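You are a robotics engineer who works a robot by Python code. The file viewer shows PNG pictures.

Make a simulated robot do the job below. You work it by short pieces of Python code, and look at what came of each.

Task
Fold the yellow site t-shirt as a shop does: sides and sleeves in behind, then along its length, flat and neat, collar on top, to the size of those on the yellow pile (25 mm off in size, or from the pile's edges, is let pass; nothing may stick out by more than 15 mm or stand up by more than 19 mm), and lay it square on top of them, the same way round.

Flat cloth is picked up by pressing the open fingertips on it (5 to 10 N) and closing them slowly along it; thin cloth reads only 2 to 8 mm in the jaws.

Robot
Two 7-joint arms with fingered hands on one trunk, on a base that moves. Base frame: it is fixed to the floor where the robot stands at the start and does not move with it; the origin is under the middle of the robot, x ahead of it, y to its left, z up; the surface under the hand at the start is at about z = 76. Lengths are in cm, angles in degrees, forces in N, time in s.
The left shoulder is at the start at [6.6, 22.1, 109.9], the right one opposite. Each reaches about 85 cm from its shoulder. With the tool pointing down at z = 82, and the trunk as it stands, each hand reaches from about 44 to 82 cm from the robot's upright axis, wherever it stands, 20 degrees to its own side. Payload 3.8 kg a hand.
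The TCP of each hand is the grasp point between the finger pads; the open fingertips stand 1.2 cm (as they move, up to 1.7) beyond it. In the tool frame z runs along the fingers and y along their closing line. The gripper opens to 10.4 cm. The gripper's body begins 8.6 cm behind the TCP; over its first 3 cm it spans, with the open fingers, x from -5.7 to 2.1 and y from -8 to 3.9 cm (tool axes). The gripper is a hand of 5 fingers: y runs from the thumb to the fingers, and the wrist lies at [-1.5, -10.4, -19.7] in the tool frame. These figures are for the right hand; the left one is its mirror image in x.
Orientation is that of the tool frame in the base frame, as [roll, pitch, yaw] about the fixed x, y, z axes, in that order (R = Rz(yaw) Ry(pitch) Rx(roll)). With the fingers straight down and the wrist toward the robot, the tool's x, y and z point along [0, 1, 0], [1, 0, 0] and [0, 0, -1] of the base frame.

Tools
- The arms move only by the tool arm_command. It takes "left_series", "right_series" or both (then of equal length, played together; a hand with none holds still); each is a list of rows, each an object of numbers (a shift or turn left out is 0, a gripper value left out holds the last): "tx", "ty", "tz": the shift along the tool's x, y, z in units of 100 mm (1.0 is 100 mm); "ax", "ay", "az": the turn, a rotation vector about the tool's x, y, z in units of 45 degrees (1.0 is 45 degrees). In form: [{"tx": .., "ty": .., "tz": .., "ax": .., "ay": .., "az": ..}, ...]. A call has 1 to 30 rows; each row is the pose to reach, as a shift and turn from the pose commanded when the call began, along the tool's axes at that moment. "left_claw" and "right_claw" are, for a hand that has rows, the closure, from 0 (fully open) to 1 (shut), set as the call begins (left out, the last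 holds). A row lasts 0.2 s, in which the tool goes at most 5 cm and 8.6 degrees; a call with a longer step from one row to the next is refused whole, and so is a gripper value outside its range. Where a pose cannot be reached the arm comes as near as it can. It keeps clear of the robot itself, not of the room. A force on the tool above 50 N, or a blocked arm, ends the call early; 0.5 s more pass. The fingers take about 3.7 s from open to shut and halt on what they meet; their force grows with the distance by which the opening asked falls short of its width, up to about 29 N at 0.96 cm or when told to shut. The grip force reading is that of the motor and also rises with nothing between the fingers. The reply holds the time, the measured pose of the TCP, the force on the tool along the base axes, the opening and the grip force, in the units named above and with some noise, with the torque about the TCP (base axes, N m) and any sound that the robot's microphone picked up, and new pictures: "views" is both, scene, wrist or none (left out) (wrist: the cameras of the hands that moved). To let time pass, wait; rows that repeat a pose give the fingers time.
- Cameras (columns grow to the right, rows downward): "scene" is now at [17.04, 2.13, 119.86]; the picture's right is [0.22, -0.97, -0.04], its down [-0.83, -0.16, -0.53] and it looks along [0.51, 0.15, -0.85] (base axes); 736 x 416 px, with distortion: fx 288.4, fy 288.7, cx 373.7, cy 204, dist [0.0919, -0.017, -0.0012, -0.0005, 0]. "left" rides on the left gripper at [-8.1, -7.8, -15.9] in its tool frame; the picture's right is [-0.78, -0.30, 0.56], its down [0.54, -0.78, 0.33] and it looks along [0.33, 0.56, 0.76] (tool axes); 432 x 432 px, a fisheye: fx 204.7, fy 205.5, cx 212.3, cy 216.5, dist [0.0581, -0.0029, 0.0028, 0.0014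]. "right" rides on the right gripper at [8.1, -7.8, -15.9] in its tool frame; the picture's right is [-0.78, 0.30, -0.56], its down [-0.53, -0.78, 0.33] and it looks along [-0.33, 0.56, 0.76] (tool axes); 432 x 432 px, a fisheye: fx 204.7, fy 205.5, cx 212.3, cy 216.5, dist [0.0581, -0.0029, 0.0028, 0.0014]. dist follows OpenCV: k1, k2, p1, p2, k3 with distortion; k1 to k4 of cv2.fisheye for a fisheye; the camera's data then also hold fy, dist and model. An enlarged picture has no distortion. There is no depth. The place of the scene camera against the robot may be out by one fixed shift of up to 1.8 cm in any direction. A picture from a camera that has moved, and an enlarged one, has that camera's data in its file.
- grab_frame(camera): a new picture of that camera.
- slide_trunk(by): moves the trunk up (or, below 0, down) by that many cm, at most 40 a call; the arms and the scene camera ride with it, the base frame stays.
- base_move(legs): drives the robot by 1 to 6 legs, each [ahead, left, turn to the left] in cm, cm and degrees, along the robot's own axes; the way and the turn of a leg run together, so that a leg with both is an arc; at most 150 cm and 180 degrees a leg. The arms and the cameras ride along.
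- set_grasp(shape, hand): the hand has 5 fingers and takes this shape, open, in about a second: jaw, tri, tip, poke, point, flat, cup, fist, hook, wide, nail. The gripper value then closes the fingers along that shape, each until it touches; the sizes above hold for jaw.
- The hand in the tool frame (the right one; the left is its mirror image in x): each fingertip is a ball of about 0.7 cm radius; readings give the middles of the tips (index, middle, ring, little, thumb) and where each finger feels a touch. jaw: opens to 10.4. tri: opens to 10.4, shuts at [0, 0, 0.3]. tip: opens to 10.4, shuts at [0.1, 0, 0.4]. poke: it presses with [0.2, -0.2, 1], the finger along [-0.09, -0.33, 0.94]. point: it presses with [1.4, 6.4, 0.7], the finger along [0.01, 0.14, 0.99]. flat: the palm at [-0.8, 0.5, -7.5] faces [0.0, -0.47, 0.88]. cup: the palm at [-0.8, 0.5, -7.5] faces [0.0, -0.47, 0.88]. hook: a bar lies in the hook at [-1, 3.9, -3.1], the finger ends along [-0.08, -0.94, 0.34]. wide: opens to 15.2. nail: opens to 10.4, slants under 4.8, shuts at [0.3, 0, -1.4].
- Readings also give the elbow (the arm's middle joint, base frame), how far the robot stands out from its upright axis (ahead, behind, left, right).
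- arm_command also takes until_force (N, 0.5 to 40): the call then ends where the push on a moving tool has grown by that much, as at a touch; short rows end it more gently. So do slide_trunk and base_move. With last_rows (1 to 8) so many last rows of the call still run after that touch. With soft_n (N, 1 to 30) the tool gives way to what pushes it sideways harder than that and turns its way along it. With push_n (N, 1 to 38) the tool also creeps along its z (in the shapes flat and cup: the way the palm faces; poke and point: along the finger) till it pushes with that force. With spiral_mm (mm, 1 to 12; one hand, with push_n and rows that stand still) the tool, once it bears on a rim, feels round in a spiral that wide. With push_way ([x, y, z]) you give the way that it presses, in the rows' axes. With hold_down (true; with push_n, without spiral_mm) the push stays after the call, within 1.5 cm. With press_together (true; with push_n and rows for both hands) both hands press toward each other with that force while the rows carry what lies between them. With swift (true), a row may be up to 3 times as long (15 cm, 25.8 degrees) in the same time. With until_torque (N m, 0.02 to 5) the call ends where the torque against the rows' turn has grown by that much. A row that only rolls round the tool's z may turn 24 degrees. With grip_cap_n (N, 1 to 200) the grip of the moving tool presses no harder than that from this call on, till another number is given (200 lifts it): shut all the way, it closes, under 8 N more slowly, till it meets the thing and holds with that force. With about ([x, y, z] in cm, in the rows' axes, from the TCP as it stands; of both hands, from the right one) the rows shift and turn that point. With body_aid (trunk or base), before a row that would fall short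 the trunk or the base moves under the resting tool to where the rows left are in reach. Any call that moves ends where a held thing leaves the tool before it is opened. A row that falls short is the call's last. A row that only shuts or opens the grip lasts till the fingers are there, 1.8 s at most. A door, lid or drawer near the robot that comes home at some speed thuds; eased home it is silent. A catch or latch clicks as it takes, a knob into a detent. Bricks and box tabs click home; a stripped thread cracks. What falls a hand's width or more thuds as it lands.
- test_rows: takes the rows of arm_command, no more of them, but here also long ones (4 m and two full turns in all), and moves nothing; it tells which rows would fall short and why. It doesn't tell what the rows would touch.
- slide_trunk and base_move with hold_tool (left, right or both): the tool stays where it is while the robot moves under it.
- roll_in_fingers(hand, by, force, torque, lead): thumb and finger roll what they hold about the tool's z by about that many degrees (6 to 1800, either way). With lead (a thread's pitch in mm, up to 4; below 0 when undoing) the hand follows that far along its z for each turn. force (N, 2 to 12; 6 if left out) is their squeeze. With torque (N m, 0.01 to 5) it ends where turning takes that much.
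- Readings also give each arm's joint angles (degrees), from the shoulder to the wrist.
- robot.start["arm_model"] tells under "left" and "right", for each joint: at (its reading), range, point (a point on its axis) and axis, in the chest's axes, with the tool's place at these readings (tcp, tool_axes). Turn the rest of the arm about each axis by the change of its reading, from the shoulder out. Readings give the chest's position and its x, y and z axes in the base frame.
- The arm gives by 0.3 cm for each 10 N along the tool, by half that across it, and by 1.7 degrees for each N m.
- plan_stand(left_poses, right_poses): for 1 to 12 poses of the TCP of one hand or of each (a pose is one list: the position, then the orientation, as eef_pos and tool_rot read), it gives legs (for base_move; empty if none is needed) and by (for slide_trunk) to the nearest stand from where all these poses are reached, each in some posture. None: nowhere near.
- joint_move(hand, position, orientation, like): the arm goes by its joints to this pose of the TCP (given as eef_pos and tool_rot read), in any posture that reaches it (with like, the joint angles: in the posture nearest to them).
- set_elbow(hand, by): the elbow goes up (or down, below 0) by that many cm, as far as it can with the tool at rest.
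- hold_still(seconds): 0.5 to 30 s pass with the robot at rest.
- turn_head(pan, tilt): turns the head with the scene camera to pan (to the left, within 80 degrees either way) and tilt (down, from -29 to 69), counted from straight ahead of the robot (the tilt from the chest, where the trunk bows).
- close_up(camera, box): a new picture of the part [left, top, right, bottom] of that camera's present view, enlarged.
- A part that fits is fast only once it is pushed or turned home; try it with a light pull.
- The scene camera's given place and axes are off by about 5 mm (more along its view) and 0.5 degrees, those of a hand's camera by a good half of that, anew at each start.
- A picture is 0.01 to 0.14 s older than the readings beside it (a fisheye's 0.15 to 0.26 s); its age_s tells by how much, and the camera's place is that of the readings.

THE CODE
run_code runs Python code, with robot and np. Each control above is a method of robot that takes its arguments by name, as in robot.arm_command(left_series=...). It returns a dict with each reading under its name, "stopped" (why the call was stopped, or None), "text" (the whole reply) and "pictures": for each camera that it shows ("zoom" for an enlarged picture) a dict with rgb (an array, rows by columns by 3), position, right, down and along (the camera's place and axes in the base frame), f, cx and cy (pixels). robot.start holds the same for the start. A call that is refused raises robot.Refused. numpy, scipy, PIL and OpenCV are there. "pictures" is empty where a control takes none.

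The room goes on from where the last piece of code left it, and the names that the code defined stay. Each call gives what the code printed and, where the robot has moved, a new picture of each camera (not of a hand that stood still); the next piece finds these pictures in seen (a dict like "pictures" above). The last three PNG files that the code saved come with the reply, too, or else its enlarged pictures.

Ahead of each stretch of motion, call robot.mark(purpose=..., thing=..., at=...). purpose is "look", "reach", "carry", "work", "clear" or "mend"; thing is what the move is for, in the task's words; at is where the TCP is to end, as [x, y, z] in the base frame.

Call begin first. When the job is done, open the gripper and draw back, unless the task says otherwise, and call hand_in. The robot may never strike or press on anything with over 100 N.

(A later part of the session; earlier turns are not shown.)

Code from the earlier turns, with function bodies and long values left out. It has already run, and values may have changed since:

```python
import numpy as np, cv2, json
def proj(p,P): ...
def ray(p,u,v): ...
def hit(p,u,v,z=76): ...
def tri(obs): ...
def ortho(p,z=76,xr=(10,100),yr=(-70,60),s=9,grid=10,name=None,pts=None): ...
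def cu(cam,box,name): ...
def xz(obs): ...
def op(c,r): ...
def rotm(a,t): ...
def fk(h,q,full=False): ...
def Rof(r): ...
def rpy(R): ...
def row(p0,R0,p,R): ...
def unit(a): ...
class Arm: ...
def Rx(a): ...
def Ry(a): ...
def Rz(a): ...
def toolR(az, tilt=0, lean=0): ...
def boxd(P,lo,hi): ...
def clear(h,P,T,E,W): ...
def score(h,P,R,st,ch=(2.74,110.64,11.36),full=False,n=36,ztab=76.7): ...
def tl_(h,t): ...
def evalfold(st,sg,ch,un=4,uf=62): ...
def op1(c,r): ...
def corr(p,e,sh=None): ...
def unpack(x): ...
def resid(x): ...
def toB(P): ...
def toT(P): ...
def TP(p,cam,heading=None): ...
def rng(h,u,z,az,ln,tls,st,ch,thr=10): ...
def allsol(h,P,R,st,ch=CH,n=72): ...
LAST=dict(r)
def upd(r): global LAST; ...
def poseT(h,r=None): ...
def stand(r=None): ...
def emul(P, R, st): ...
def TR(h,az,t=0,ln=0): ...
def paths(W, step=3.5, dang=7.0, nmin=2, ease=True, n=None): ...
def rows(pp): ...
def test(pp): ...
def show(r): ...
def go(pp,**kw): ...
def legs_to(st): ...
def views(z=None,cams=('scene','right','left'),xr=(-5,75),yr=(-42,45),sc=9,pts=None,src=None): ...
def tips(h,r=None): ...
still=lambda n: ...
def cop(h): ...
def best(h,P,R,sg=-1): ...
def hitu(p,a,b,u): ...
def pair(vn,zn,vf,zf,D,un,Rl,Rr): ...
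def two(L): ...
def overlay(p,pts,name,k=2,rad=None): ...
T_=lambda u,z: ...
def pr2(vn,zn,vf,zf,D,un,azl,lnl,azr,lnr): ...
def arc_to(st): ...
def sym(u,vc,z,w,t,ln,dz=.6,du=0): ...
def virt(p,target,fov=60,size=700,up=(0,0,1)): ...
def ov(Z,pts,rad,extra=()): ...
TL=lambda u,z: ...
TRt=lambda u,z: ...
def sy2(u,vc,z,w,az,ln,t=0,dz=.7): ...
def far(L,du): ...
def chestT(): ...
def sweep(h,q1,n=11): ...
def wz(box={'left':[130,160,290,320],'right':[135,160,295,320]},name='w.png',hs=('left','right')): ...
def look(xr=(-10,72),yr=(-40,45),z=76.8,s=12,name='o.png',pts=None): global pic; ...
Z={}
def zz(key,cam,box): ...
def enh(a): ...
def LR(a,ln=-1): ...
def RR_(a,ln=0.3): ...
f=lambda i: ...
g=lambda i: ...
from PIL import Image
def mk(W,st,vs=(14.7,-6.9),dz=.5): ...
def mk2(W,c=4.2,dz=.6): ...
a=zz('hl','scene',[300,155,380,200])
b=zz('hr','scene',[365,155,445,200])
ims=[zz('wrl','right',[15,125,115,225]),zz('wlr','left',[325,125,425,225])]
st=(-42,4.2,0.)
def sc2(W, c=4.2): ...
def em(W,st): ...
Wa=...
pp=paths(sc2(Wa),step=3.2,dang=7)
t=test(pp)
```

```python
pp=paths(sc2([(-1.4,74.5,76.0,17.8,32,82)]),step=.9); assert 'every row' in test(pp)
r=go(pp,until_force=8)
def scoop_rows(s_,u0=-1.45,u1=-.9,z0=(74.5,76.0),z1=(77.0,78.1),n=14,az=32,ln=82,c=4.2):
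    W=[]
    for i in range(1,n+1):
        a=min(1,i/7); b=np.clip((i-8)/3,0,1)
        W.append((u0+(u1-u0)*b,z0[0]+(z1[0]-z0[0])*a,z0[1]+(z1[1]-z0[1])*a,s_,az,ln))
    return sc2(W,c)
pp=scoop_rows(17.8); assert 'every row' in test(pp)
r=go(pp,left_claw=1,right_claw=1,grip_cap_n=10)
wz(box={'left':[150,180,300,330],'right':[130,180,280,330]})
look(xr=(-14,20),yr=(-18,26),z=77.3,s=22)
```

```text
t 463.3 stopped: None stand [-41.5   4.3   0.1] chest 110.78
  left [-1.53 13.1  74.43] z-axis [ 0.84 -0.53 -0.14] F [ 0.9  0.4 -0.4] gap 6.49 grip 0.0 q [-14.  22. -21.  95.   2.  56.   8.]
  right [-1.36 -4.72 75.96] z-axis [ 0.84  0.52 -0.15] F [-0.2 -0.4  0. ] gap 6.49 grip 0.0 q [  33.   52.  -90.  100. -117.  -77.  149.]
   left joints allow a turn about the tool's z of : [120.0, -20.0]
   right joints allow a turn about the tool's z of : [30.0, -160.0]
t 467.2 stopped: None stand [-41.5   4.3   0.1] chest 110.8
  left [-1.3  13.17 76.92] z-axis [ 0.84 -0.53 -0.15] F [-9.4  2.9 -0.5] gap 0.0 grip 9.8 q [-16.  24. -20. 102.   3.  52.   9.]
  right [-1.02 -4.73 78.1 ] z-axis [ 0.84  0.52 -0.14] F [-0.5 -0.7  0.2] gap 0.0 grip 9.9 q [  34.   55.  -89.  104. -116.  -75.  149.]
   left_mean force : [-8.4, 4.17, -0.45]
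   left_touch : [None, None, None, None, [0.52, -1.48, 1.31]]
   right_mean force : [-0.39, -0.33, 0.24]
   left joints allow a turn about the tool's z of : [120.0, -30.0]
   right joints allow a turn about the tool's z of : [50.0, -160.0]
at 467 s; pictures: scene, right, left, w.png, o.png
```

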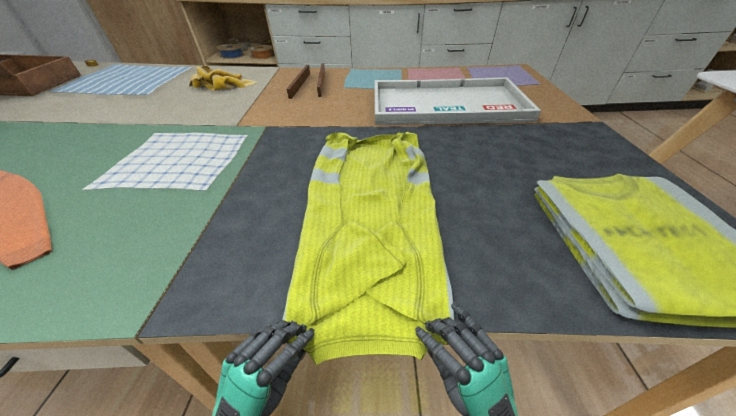

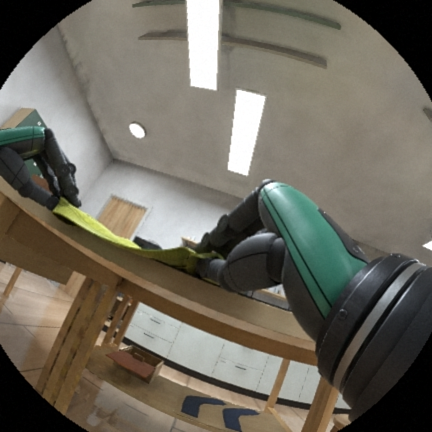

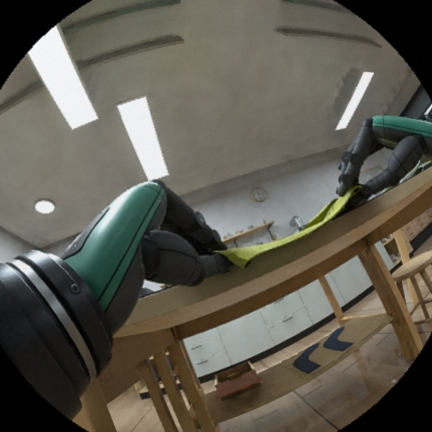

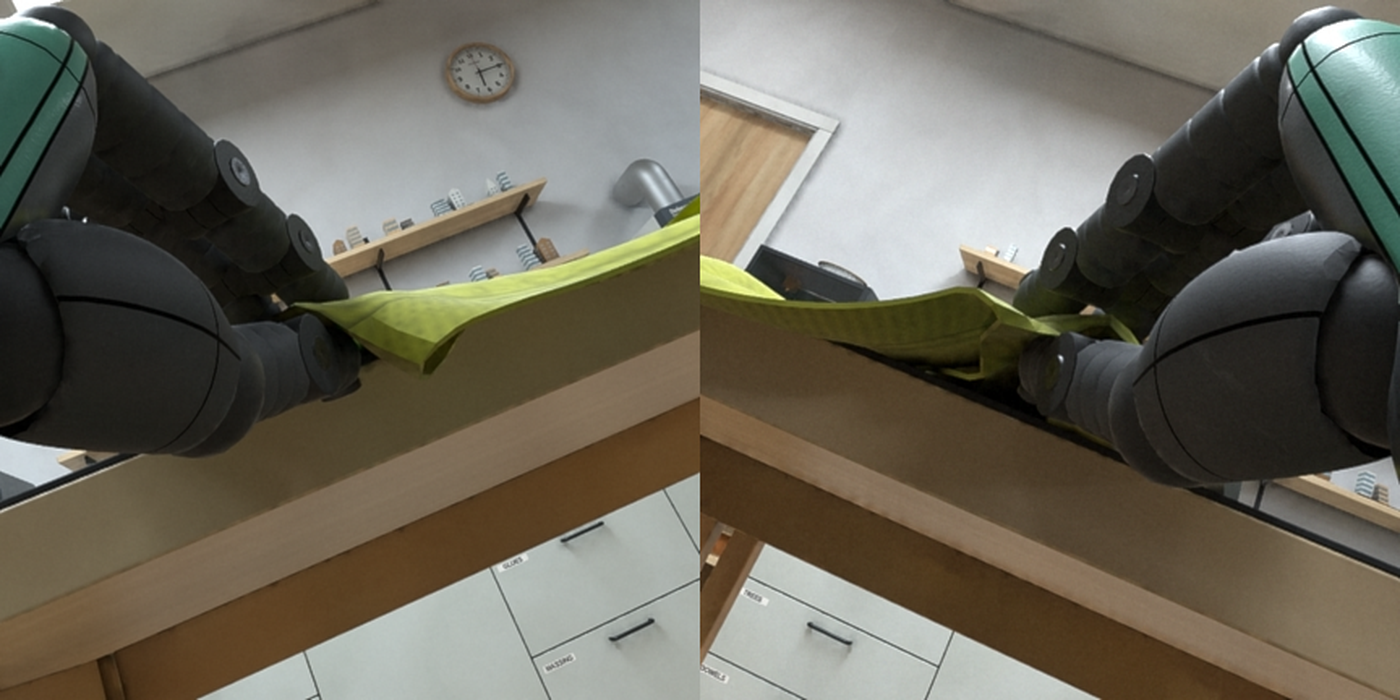

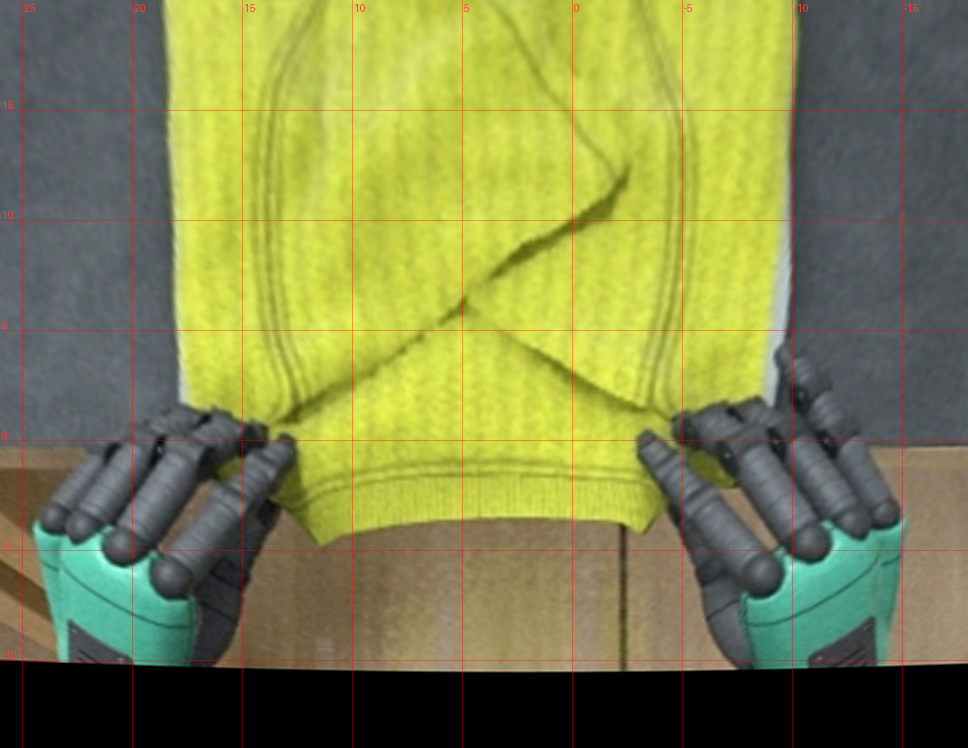

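```python
robot.mark(purpose='mend',thing='yellow site t-shirt',at=toB([-5.7,4.2,77.7]).tolist())
pp=paths(sc2([(-2.8,77.4,78.1,17.9,32,82),(-5.7,77.4,77.9,17.9,33,82)]),step=.7); assert 'every row' in test(pp)
r=go(pp)
look(xr=(-14,68),yr=(-20,28),z=77.2,s=14)
```

```text
t 470.1 stopped: None stand [-41.5   4.3   0.1] chest 110.8
  left [-5.21 13.05 77.52] z-axis [ 0.84 -0.53 -0.14] F [ 1.4  0.3 -0.5] gap 0.0 grip 4.4 q [-23.  25. -20. 106.   3.  54.   7.]
  right [-5.62 -4.71 77.92] z-axis [ 0.83  0.54 -0.14] F [ 0.7 -0.1  0.3] gap 0.0 grip 10.0 q [  30.   57.  -91.  108. -120.  -78.  146.]
   left joints allow a turn about the tool's z of : [120.0, -10.0]
   right joints allow a turn about the tool's z of : [10.0, -150.0]
at 470 s; pictures: scene, right, left, o.png
```

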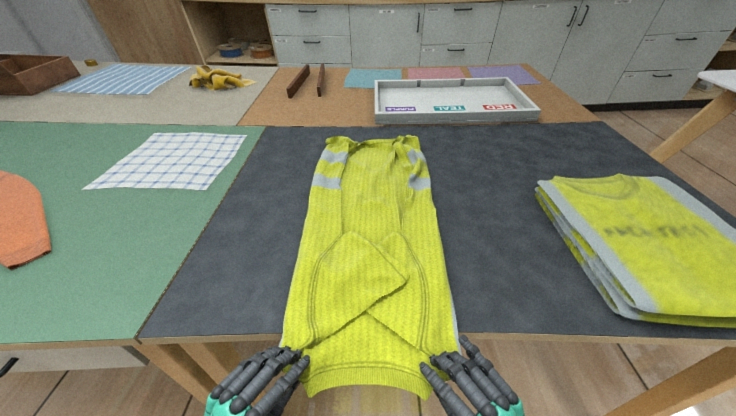

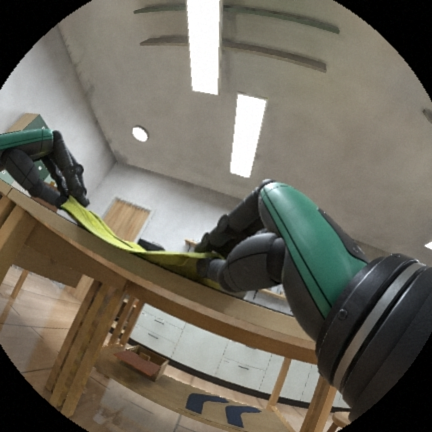

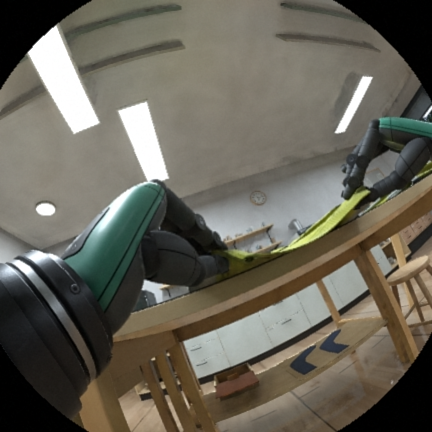

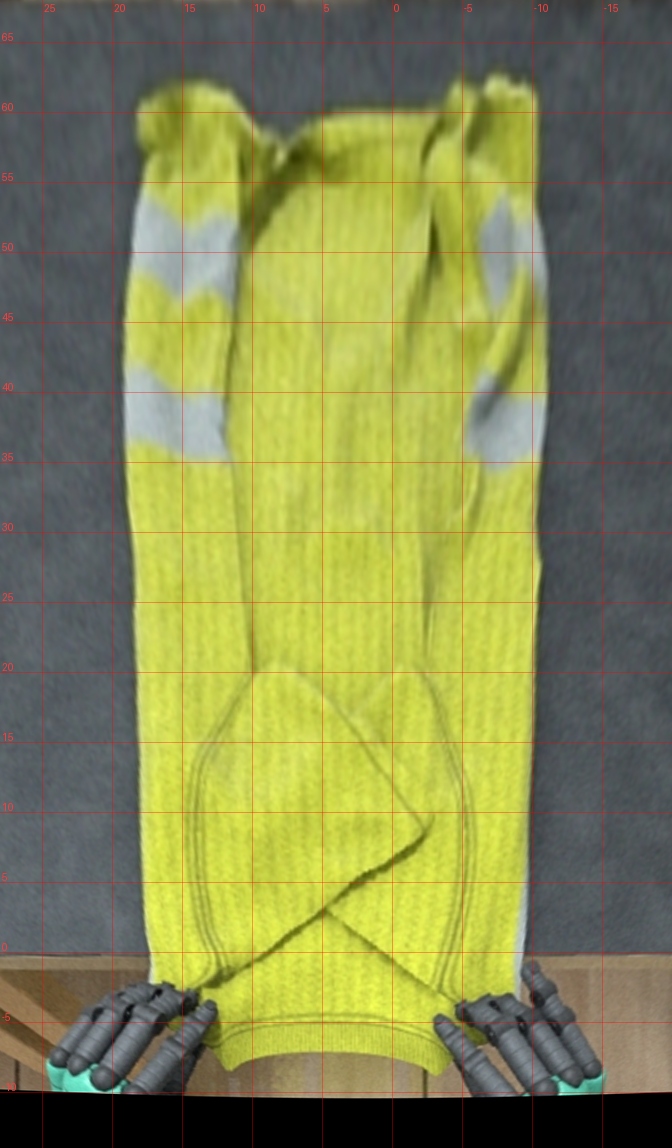

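```python
pp=paths(sc2([(-6.9,77.2,77.7,17.8,33,82)]),step=.5); assert 'every row' in test(pp)
r=go(pp)
look(xr=(-14,68),yr=(-20,28),z=77.2,s=14)
print(LAST['right_fingertips'],LAST['left_fingertips'])
```

```text
t 471.6 stopped: None stand [-41.5   4.3   0.1] chest 110.8
  left [-6.94 13.1  77.21] z-axis [ 0.83 -0.54 -0.14] F [ 1.6  0.  -0.6] gap 0.0 grip 4.1 q [-26.  26. -20. 107.   2.  56.   6.]
  right [-7.   -4.72 77.73] z-axis [ 0.83  0.54 -0.14] F [ 0.5 -0.3  0.3] gap 0.0 grip 9.7 q [  28.   58.  -92.  108. -121.  -80.  145.]
   left joints allow a turn about the tool's z of : [120.0, 0.0]
   right joints allow a turn about the tool's z of : [0.0, -140.0]
[[0.72, 0.37, 0.36], [-1.13, 0.1, 0.38], [-2.73, 0.03, -0.02], [-4.35, 4.33, -1.3], [0.0, -1.04, 0.37]] [[-0.56, 0.3, 0.35], [1.13, -0.01, 0.47], [2.8, 0.0, 0.13], [4.3, 0.18, -1.28], [-0.12, -1.1, 0.48]]
at 472 s; pictures: scene, right, left, o.png
```

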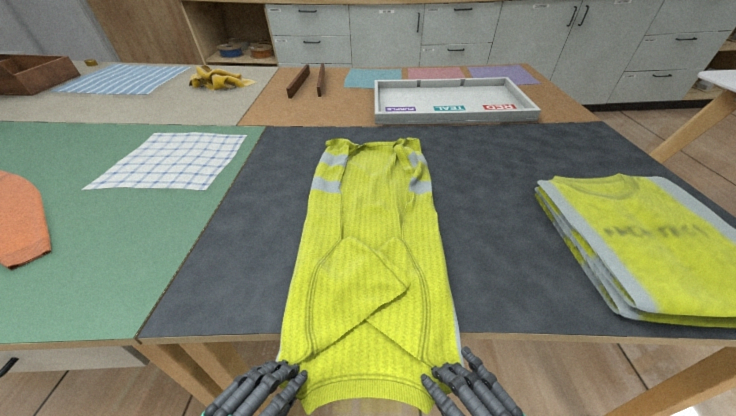

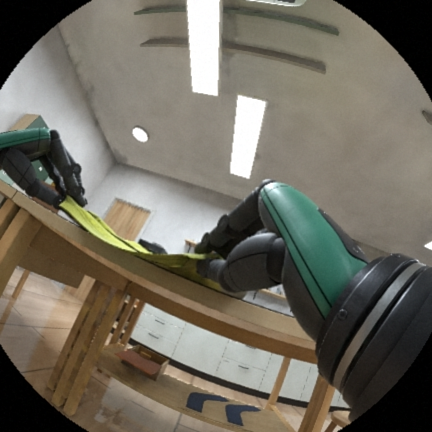

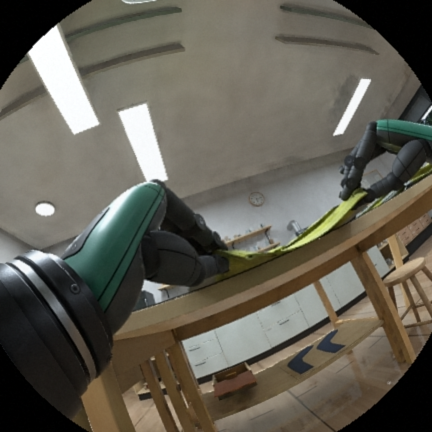

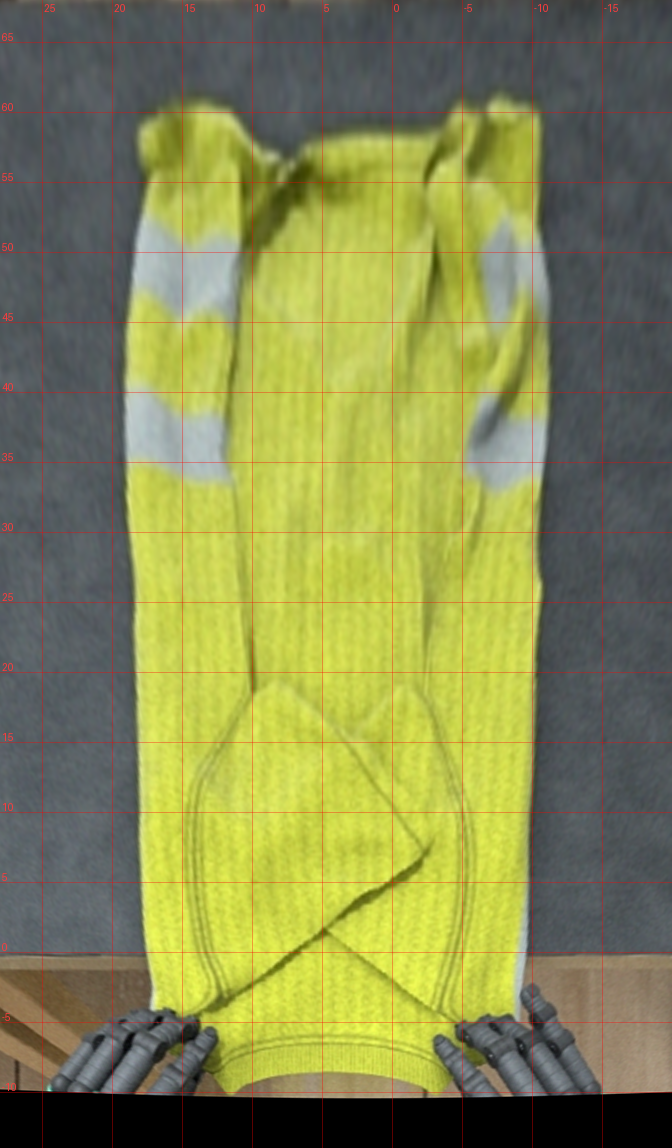

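```python
robot.mark(purpose='mend',thing='yellow site t-shirt',at=toB([-9,4.2,76]).tolist())
pp=paths(sc2([(-7.0,76.6,77.2,17.9,33,82),(-7.6,75.4,76.1,18.6,35,82),(-9.2,75.0,75.7,21.5,39,82)]),n=12); t=test(pp); print(t); assert 'every row' in t
r=go(pp,left_claw=.45,right_claw=.45)
wz(box={'left':[150,170,370,390],'right':[60,170,280,390]})
look(xr=(-14,30),yr=(-20,28),z=77.0,s=20)
```

```text
every row is in reach
t 474.6 stopped: None stand [-41.5   4.3   0.1] chest 110.8
  left [-9.17 14.94 74.95] z-axis [ 0.77 -0.62 -0.14] F [ 1.2  0.3 -0.6] gap 5.71 grip 0.1 q [-25.  31. -20. 101.   2.  63.  11.]
  right [-9.22 -6.54 75.66] z-axis [ 0.77  0.62 -0.14] F [-0.1 -0.6  0.4] gap 5.73 grip 0.0 q [  29.   59.  -95.  103. -126.  -82.  153.]
   left joints allow a turn about the tool's z of : [130.0, -20.0]
   right joints allow a turn about the tool's z of : [20.0, -130.0]
at 475 s; pictures: scene, right, left, w.png, o.png
```

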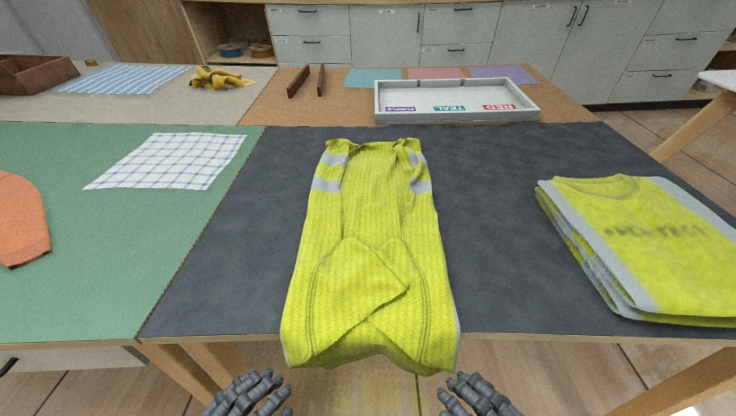

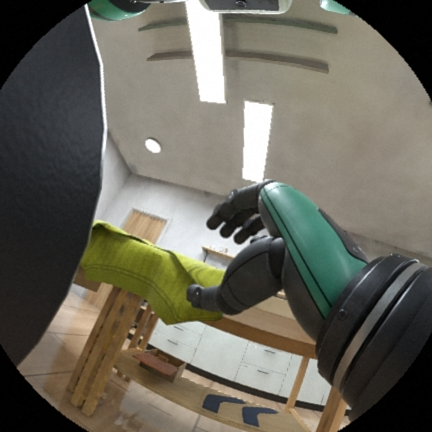

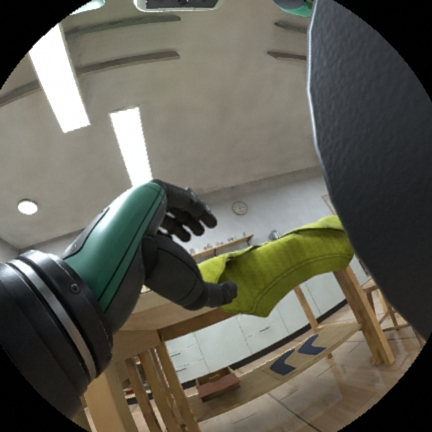

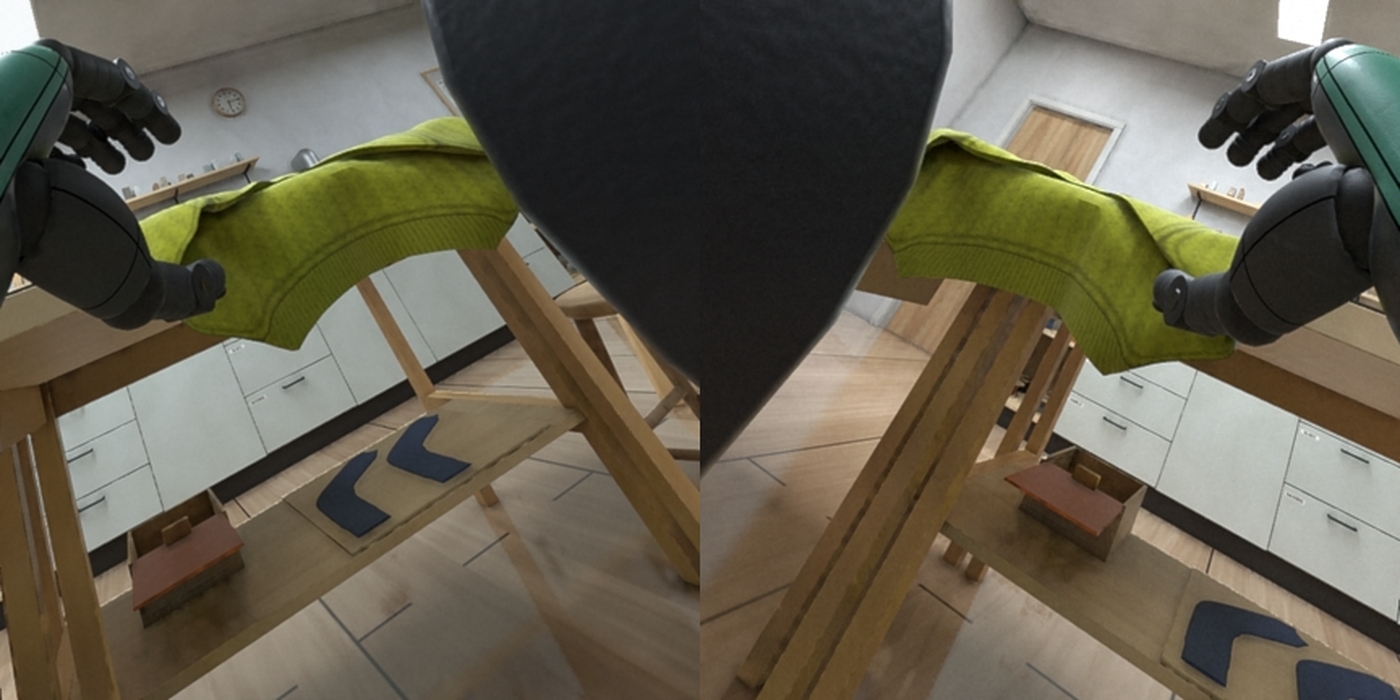

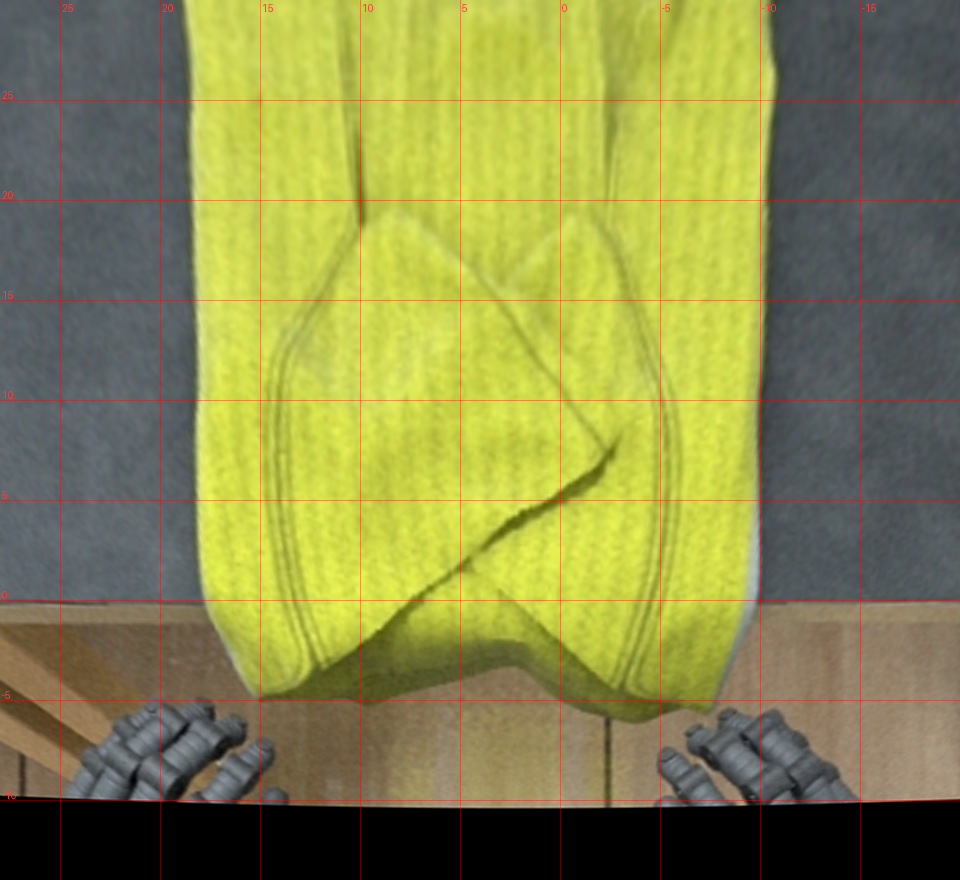

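```python
def LRp(u,vl,vr,zl,az,ln,dz=.6,ur=None):
    return ((np.array([u,vl,zl]),LR(-az,ln)),(np.array([u if ur is None else ur,vr,zl+dz]),RR_(az,ln)))
def two(W): return {'left':[w[0] for w in W],'right':[w[1] for w in W]}
W=[LRp(-9,15.3,-6.9,81.5,39,80),LRp(-1,15,-6.6,86,37,70),LRp(12,14,-5.6,86.5,35,45),LRp(23,12.6,-4.3,83.5,35,17),LRp(26.3,12.1,-3.9,79.0,35,8)]
pp=paths(two(W),step=3.2,dang=7); t=test(pp); print(len(pp['left']),t); assert 'every row' in t
robot.mark(purpose='mend',thing='yellow site t-shirt',at=toB([26.3,4.1,78]).tolist())
r=go(pp,left_claw=.93,right_claw=.93)
print(tips('left').round(1),tips('right').round(1))
zz('a','scene',[260,130,480,254]); ortho(Z['a'],z=77.2,xr=(16,56),yr=(-16,24),s=26,grid=2,name='a.png')
wz(box={'left':[140,180,320,360],'right':[110,180,290,360]})
```

```text
17 every row is in reach
t 479.9 stopped: None stand [-41.5   4.3   0.1] chest 110.76
  left [26.27 12.05 78.97] z-axis [ 0.11 -0.08 -0.99] F [ 0.8 -0.1 -0.5] gap 0.7 grip 0.1 q [ 66.  28. -56.  74.  57. -50.  -0.]
  right [26.3  -3.82 79.73] z-axis [ 0.12  0.09 -0.99] F [-0.  -0.6  0.5] gap 0.65 grip 0.1 q [ 100.   33. -109.   75.   84.  -26.   14.]
   left joints allow a turn about the tool's z of : [50.0, -120.0]
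   right joints allow a turn about the tool's z of : [0.0, 0.0]
[[26.8 10.9 78.7]
 [27.8 12.2 78.8]
 [28.8 13.8 79.1]
 [29.7 14.8 80.3]
 [25.5 12.6 78.5]] [[26.9 -2.6 79.5]
 [27.8 -4.1 79.5]
 [28.8 -5.4 79.8]
 [29.7 -6.6 81. ]
 [25.4 -4.4 79.2]]
at 480 s; pictures: scene, right, left, a.png, w.png
```

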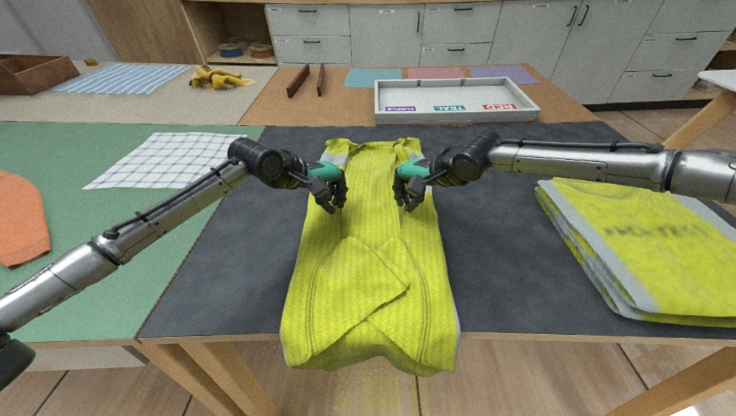

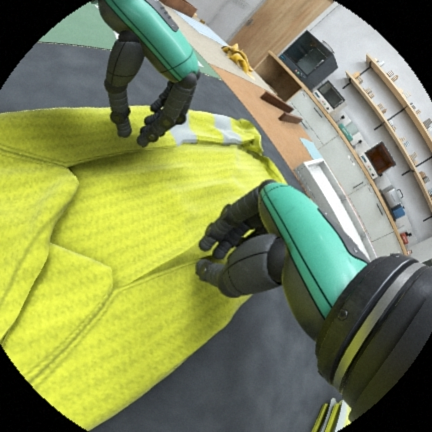

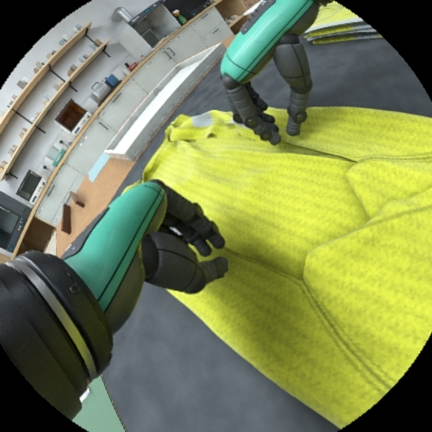

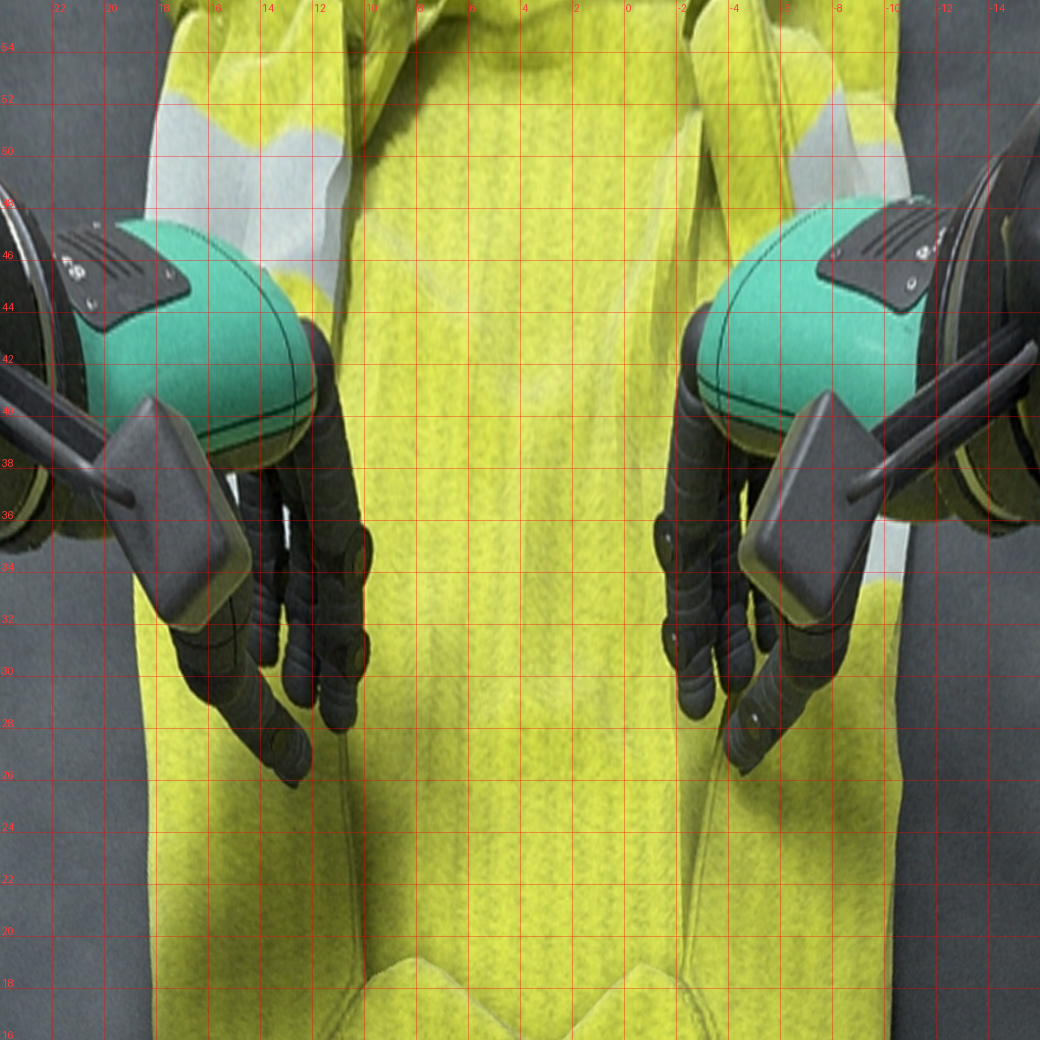

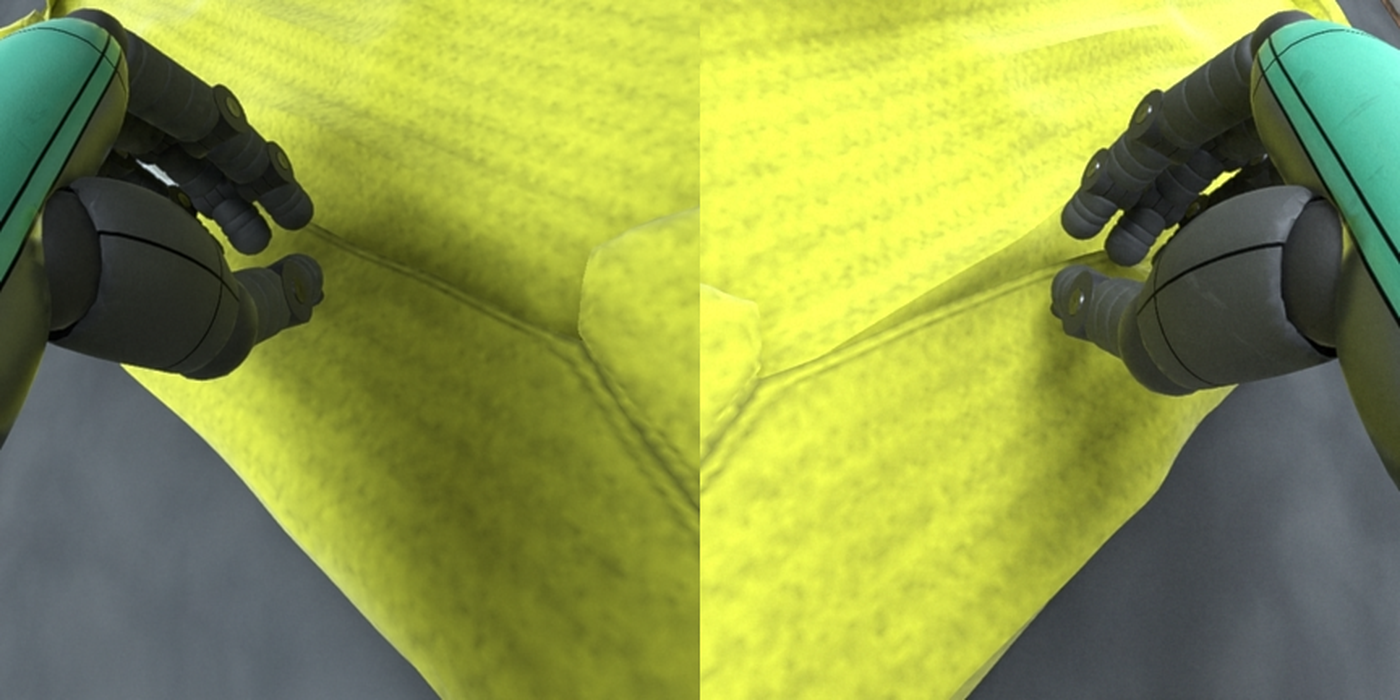

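```python
def touch(zl,zr,uf=3):
    W={h:[(np.r_[poseT(h)[0][:2],z],poseT(h)[1])] for h,z in(('left',zl),('right',zr)) if z}
    return go(paths(W,step=.5),until_force=uf)
def drag(dl,dr,pn=(2.0),hold=2,step=.4):
    W={h:[(poseT(h)[0]+np.array([d[0],d[1],0]),poseT(h)[1])] for h,d in(('left',dl),('right',dr)) if d is not None}
    pp=paths(W,step=step); pp={h:[poseT(h)]*hold+w for h,w in pp.items()}
    t=test(pp); assert 'every row' in t,t
    h=next(iter(W)); dn=poseT(h)[1].T@[0,0,-1]; dn[0]=0
    return go(pp,push_n=pn,push_way=[float(x) for x in dn])
r=touch(77.75,78.45)
r=drag((0,-2.0),(0,2.4))
zz('a','scene',[260,130,480,254]); ortho(Z['a'],z=77.2,xr=(16,56),yr=(-16,24),s=26,grid=2,name='a.png')
wz(box={'left':[110,140,370,400],'right':[60,140,320,400]})
```

```text
t 481.4 stopped: None stand [-41.5   4.3   0.1] chest 110.9
  left [26.29 12.03 77.78] z-axis [ 0.11 -0.08 -0.99] F [ 0.6 -0.1 -0.3] gap 0.7 grip 0.0 q [ 65.  27. -56.  72.  57. -48.  -1.]
  right [26.3  -3.78 78.39] z-axis [ 0.12  0.09 -0.99] F [ 0.3 -0.2  0.8] gap 0.65 grip 0.2 q [  99.   32. -110.   73.   84.  -24.   14.]
   left joints allow a turn about the tool's z of : [50.0, -120.0]
   right joints allow a turn about the tool's z of : [0.0, 0.0]
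t 484.0 stopped: None stand [-41.5   4.3   0.1] chest 110.89
  left [26.3  10.07 77.45] z-axis [ 0.11 -0.08 -0.99] F [0.9 1.6 1.5] gap 0.7 grip 0.0 q [ 66.  24. -57.  71.  54. -48.   1.]
  right [26.33 -1.47 78.12] z-axis [ 0.11  0.09 -0.99] F [ 0.1 -1.6  1.1] gap 0.65 grip 0.0 q [  98.   28. -110.   72.   81.  -24.   18.]
   left joints allow a turn about the tool's z of : [50.0, -110.0]
   right joints allow a turn about the tool's z of : [0.0, 0.0]
at 484 s; pictures: scene, right, left, a.png, w.png
```

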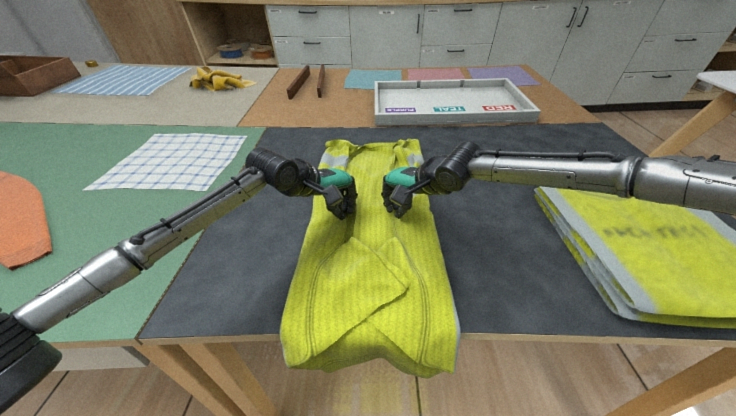

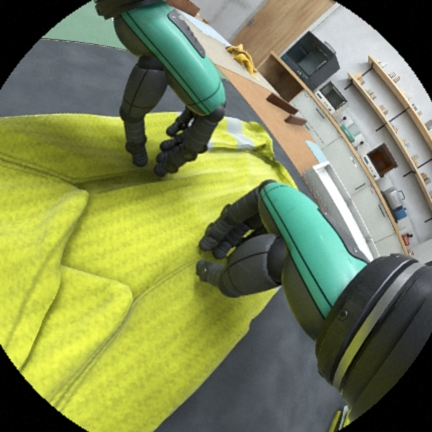

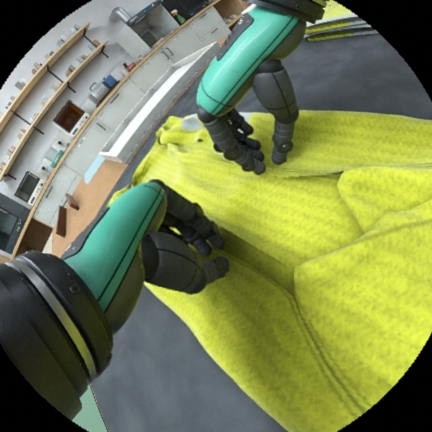

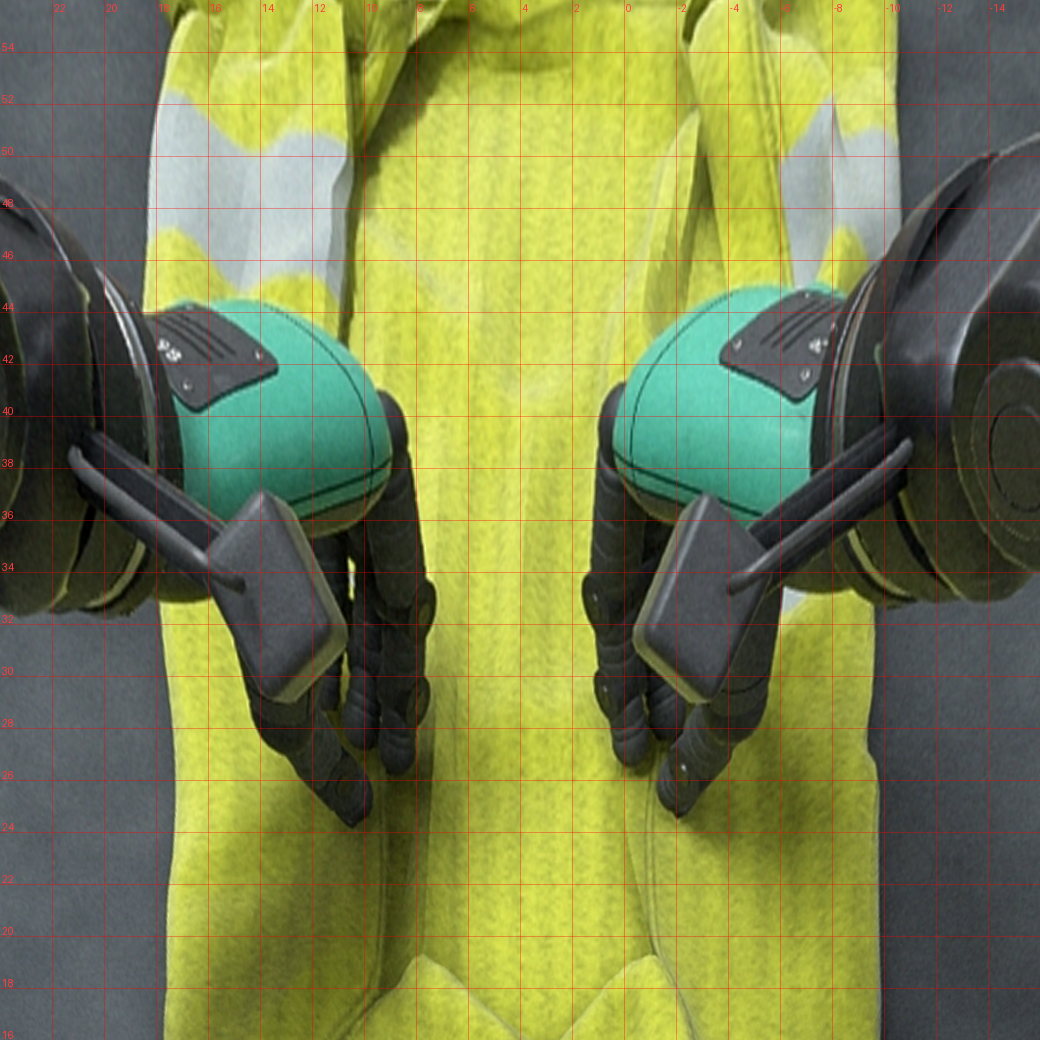

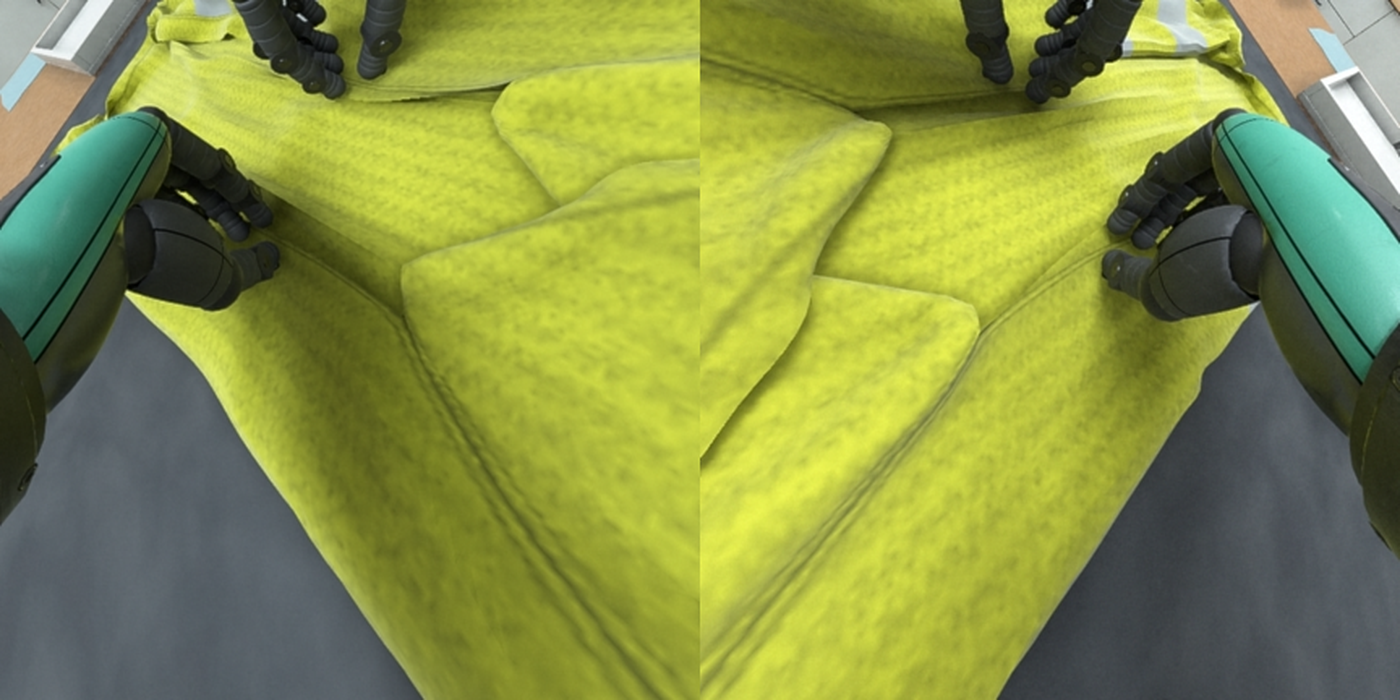

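```python
W=[LRp(27,10.3,-1.8,80.0,35,9),LRp(32,11.8,-4.4,81.0,35,12),LRp(37.5,12.9,-6.2,79.6,35,15)]
pp=paths(two(W),step=2.2,dang=7); t=test(pp); print(len(pp['left']),t); assert 'every row' in t
robot.mark(purpose='mend',thing='yellow site t-shirt',at=toB([37.5,4.1,78]).tolist())
r=go(pp)
print(tips('left').round(1),tips('right').round(1))
zz('a','scene',[260,120,480,244]); ortho(Z['a'],z=77.2,xr=(18,62),yr=(-16,24),s=24,grid=2,name='a.png')
wz(box={'left':[110,140,370,400],'right':[60,140,320,400]})
```

```text
9 every row is in reach
t 486.6 stopped: None stand [-41.5   4.3   0.1] chest 110.79
  left [37.27 12.79 79.5 ] z-axis [ 0.21 -0.15 -0.97] F [ 0.8 -0.2 -0.4] gap 0.7 grip 0.2 q [ 82.   3. -47.  16.  79. -38. -45.]
  right [37.41 -6.18 80.18] z-axis [ 0.21  0.15 -0.97] F [-0.   0.1  0.3] gap 0.65 grip 0.0 q [ 87.   8. -81.  19. 113. -35. -45.]
   left joints allow a turn about the tool's z of : [0.0, 0.0]
   right joints allow a turn about the tool's z of : [0.0, 0.0]
[[37.9 11.6 79.4]
 [38.9 13.  79.4]
 [39.7 14.5 79.8]
 [40.5 15.7 81. ]
 [36.5 13.4 79. ]] [[38.1 -4.9 80.1]
 [39.  -6.4 80.1]
 [39.9 -7.8 80.4]
 [40.7 -9.1 81.6]
 [36.5 -6.7 79.5]]
at 487 s; pictures: scene, right, left, a.png, w.png
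```

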